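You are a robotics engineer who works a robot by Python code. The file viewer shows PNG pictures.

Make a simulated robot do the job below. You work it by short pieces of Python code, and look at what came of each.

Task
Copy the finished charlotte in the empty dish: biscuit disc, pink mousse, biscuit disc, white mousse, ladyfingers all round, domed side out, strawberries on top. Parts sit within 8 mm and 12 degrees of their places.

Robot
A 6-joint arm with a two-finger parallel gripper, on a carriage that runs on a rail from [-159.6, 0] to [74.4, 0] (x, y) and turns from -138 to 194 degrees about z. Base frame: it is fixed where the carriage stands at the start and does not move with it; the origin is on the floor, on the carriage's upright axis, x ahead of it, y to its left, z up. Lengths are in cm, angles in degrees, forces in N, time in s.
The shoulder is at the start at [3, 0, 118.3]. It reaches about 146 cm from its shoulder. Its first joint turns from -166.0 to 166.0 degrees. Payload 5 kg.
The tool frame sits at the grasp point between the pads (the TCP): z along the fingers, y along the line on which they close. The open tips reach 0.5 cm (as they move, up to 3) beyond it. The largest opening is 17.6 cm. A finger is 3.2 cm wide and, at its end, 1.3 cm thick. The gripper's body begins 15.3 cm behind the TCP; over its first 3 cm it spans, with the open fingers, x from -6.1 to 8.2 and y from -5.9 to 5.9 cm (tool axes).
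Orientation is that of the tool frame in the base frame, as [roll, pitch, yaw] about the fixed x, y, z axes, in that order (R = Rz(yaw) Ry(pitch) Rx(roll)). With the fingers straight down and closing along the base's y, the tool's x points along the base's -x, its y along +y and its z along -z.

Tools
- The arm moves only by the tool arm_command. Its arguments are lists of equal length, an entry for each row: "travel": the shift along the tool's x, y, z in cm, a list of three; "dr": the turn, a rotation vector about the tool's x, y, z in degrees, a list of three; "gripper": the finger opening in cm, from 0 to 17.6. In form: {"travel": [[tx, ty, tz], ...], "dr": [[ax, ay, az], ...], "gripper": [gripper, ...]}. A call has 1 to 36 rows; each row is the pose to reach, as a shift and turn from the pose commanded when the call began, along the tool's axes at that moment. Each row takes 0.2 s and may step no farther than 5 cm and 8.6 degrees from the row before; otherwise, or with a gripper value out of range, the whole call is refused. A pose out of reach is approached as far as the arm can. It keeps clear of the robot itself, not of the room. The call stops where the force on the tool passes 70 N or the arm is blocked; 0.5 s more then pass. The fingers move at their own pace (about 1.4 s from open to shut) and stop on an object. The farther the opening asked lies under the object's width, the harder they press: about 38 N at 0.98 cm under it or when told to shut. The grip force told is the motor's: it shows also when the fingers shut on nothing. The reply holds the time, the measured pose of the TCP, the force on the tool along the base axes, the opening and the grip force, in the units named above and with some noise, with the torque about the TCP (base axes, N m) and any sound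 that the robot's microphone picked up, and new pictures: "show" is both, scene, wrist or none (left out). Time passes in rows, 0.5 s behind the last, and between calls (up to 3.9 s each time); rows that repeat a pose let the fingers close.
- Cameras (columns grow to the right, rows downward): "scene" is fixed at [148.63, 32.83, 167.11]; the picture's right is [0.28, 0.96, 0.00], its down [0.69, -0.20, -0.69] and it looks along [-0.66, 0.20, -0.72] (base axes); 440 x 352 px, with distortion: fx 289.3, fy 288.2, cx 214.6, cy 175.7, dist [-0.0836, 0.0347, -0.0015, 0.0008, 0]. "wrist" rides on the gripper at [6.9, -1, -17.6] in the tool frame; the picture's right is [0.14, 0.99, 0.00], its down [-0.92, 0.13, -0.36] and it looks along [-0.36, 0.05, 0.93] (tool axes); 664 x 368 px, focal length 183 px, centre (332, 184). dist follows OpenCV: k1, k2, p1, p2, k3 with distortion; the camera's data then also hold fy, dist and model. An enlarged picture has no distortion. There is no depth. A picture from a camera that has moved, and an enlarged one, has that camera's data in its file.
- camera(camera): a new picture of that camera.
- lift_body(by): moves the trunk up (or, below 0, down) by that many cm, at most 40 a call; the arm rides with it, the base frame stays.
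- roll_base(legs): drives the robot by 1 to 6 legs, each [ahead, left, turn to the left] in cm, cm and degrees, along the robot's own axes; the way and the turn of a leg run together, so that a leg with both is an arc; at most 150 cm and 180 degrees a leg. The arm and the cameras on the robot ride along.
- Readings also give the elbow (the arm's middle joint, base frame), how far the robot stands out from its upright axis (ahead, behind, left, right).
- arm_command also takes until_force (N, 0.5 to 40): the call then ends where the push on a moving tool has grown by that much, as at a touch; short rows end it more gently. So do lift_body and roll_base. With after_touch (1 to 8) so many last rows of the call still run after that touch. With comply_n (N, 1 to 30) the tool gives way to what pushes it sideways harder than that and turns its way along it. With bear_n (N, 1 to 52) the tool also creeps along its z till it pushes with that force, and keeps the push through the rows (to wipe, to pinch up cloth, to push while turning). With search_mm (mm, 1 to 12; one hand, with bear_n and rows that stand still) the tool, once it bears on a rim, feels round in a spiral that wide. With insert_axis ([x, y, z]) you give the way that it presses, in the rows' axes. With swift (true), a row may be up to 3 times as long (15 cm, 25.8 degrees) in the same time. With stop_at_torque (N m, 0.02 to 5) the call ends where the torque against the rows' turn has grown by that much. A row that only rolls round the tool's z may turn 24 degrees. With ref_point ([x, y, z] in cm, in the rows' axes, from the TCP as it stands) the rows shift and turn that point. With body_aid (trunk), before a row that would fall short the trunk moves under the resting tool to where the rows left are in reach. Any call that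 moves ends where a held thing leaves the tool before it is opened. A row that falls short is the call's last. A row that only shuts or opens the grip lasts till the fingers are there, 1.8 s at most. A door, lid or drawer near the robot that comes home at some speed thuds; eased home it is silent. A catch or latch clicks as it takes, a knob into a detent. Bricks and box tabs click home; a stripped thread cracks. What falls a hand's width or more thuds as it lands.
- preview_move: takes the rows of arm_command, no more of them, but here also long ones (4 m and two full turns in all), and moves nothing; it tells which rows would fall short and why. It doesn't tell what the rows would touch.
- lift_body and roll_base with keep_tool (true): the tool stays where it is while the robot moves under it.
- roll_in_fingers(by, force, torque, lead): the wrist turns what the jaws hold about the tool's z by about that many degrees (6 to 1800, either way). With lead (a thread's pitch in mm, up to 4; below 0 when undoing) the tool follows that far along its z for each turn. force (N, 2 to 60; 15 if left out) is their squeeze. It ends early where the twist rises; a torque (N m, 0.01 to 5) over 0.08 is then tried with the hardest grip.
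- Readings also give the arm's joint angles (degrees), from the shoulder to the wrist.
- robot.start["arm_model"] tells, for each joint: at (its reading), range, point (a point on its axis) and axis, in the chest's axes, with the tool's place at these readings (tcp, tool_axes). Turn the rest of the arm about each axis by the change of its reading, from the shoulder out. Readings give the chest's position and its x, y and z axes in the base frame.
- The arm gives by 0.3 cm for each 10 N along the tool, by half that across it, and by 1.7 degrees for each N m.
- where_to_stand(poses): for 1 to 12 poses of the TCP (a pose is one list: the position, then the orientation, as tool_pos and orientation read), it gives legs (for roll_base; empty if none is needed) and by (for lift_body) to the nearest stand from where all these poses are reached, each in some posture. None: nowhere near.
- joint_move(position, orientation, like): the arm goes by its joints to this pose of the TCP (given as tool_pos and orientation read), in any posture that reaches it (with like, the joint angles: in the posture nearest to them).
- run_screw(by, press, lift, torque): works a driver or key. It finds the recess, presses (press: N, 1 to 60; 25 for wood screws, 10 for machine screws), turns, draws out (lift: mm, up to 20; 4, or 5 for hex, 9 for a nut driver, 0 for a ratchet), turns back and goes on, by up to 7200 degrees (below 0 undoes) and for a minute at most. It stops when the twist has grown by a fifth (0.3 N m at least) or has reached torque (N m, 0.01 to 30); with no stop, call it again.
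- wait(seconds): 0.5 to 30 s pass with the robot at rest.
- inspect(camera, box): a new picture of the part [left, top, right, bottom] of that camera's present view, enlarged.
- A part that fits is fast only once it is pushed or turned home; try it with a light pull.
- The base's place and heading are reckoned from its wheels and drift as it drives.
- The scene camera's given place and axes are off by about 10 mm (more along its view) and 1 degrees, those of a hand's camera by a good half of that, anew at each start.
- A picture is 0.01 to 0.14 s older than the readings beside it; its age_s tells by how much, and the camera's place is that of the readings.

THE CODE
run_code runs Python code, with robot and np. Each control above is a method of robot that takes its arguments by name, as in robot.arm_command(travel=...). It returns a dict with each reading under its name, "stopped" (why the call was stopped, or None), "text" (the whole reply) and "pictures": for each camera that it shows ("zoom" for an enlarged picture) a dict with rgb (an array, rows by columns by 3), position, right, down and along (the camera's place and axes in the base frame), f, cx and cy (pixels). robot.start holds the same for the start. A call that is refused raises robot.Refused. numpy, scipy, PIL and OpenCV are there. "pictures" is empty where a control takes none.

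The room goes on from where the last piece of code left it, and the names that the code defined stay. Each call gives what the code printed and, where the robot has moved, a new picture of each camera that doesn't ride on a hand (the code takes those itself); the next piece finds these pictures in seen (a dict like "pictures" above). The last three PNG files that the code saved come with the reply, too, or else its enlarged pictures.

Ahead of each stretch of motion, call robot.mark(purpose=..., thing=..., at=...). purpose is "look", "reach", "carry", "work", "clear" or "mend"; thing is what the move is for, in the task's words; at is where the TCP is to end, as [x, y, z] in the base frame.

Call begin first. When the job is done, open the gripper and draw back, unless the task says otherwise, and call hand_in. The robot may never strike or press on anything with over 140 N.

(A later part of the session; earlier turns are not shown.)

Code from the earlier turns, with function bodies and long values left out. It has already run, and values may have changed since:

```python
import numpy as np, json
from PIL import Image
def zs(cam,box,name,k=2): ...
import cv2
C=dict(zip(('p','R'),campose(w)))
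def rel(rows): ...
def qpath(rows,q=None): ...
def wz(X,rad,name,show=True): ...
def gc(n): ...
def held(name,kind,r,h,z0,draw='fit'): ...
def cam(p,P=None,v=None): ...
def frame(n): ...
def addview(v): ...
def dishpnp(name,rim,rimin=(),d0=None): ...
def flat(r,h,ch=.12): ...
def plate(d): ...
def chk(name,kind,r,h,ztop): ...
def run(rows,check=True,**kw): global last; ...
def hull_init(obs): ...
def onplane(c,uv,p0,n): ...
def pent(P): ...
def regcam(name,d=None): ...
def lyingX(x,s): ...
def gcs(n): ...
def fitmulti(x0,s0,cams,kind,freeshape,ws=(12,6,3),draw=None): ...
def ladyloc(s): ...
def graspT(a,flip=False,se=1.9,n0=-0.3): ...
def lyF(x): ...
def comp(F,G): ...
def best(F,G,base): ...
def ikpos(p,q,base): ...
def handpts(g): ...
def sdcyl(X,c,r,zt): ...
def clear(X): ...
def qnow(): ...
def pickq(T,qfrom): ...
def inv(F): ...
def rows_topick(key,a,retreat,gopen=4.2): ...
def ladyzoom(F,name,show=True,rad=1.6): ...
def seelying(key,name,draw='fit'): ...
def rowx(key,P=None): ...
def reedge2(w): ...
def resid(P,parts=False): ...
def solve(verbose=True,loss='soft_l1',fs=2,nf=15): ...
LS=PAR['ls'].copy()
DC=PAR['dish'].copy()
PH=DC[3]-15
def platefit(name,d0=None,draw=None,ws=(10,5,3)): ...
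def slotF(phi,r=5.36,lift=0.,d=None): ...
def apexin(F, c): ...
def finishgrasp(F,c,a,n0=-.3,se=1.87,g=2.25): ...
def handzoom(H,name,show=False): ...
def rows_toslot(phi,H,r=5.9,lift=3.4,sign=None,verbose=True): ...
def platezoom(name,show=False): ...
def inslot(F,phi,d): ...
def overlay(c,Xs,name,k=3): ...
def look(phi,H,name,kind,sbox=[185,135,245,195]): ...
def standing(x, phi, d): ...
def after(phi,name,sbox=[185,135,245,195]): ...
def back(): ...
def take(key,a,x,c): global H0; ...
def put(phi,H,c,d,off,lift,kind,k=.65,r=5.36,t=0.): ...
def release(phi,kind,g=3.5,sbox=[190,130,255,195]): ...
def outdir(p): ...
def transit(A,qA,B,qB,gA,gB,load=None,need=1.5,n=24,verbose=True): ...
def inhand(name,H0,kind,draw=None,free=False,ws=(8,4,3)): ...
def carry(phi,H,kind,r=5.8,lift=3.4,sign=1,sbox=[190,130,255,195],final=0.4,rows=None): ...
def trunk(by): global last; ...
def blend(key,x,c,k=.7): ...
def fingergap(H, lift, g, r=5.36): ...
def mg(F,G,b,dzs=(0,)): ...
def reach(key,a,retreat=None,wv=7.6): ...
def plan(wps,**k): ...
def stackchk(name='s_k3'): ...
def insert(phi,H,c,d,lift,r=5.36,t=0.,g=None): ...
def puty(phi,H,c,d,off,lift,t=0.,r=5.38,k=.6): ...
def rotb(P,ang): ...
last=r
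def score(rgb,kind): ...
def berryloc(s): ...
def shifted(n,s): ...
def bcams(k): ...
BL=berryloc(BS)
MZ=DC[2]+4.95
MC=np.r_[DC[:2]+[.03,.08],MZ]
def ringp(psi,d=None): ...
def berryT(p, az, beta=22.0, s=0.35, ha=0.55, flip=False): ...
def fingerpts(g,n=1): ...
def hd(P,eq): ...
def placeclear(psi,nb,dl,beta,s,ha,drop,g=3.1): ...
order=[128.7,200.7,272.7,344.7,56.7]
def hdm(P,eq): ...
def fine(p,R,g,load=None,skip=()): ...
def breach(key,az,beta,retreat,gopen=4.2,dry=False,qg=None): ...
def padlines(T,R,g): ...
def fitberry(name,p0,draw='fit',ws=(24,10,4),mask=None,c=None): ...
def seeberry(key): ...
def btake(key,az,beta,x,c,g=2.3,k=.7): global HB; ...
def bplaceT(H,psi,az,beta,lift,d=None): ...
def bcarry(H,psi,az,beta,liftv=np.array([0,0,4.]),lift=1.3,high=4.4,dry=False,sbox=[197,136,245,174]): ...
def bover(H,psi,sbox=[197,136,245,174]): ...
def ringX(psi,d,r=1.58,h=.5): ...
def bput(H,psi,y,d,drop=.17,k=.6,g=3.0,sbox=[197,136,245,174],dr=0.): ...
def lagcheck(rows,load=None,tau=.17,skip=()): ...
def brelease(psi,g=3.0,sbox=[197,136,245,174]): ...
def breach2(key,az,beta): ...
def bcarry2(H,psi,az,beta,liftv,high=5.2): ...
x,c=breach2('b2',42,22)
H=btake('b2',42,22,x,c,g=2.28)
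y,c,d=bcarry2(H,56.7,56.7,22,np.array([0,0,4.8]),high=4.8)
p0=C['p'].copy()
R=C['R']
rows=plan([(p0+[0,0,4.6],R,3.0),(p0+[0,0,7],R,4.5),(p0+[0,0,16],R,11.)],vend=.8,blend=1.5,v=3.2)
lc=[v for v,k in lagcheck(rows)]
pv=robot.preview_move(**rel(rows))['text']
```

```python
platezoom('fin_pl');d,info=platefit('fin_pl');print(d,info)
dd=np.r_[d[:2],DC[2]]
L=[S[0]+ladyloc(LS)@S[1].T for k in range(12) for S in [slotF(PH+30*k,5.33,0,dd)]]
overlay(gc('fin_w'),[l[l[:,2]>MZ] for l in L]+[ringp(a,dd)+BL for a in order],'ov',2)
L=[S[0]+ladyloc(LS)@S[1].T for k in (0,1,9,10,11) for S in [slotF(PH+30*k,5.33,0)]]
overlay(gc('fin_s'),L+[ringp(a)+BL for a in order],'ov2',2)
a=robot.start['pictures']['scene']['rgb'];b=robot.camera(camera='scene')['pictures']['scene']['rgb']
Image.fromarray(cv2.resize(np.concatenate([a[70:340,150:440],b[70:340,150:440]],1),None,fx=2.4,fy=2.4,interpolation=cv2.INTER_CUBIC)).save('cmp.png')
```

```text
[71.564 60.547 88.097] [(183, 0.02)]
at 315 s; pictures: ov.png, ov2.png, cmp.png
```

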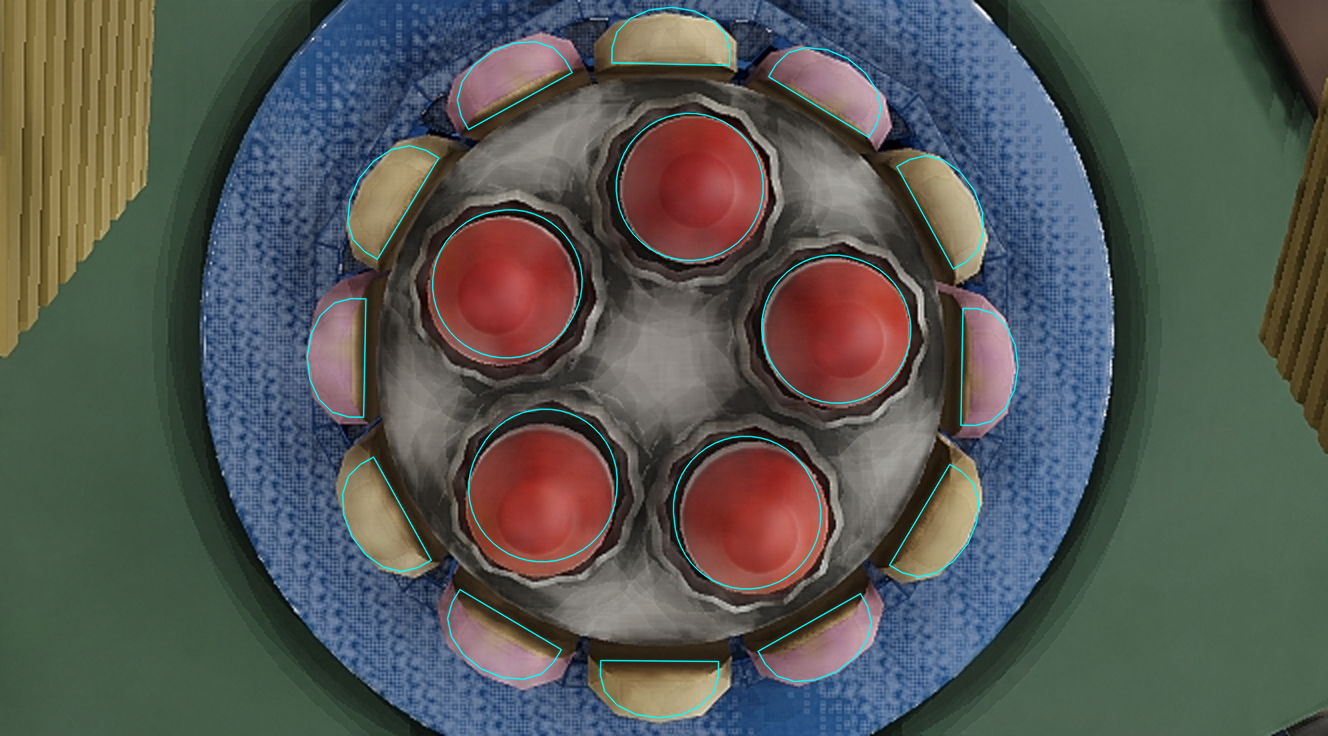

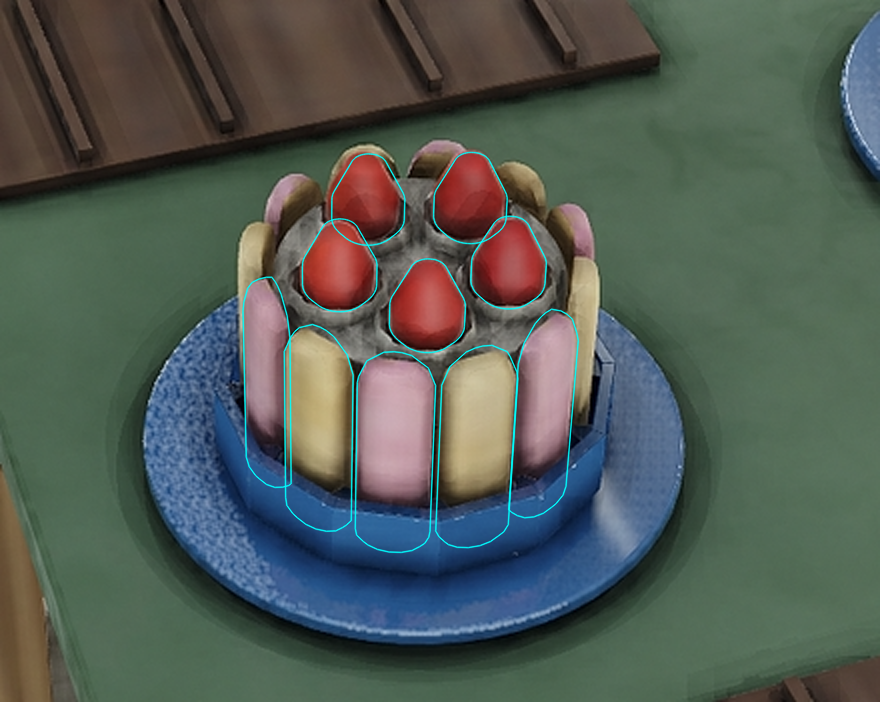

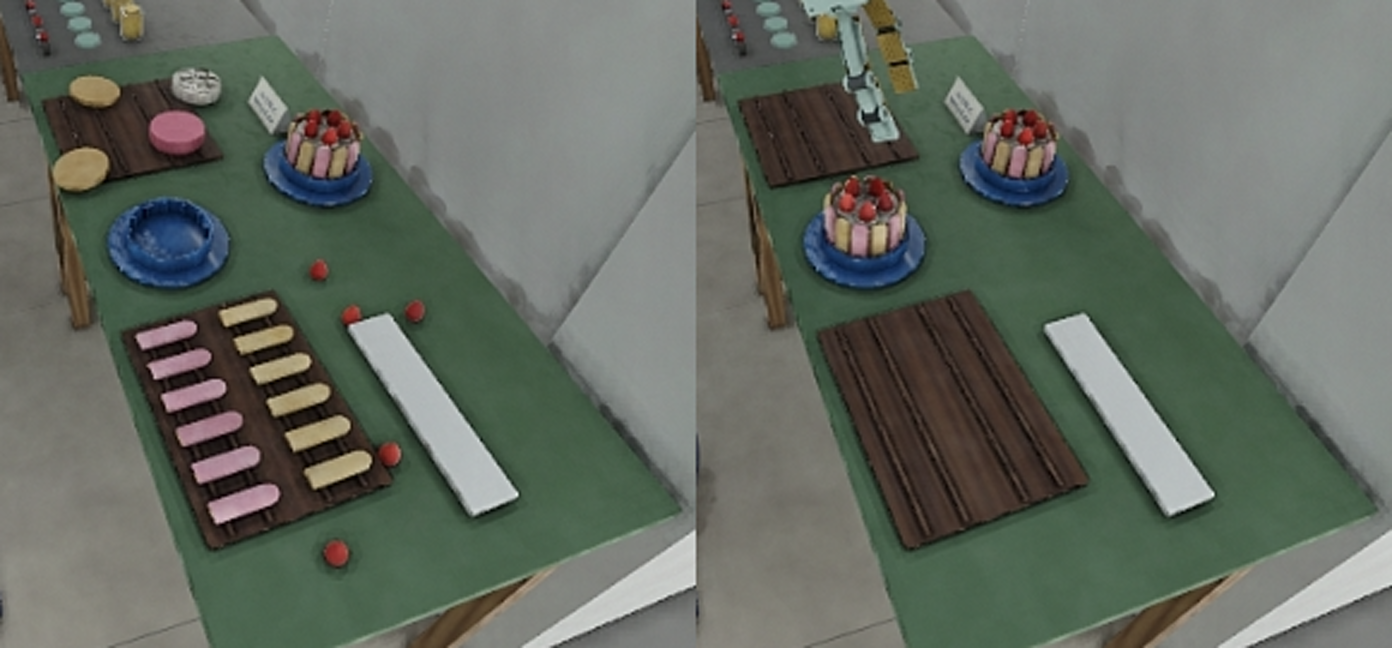

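Request:
hand_in()

```text
Handed in.
```

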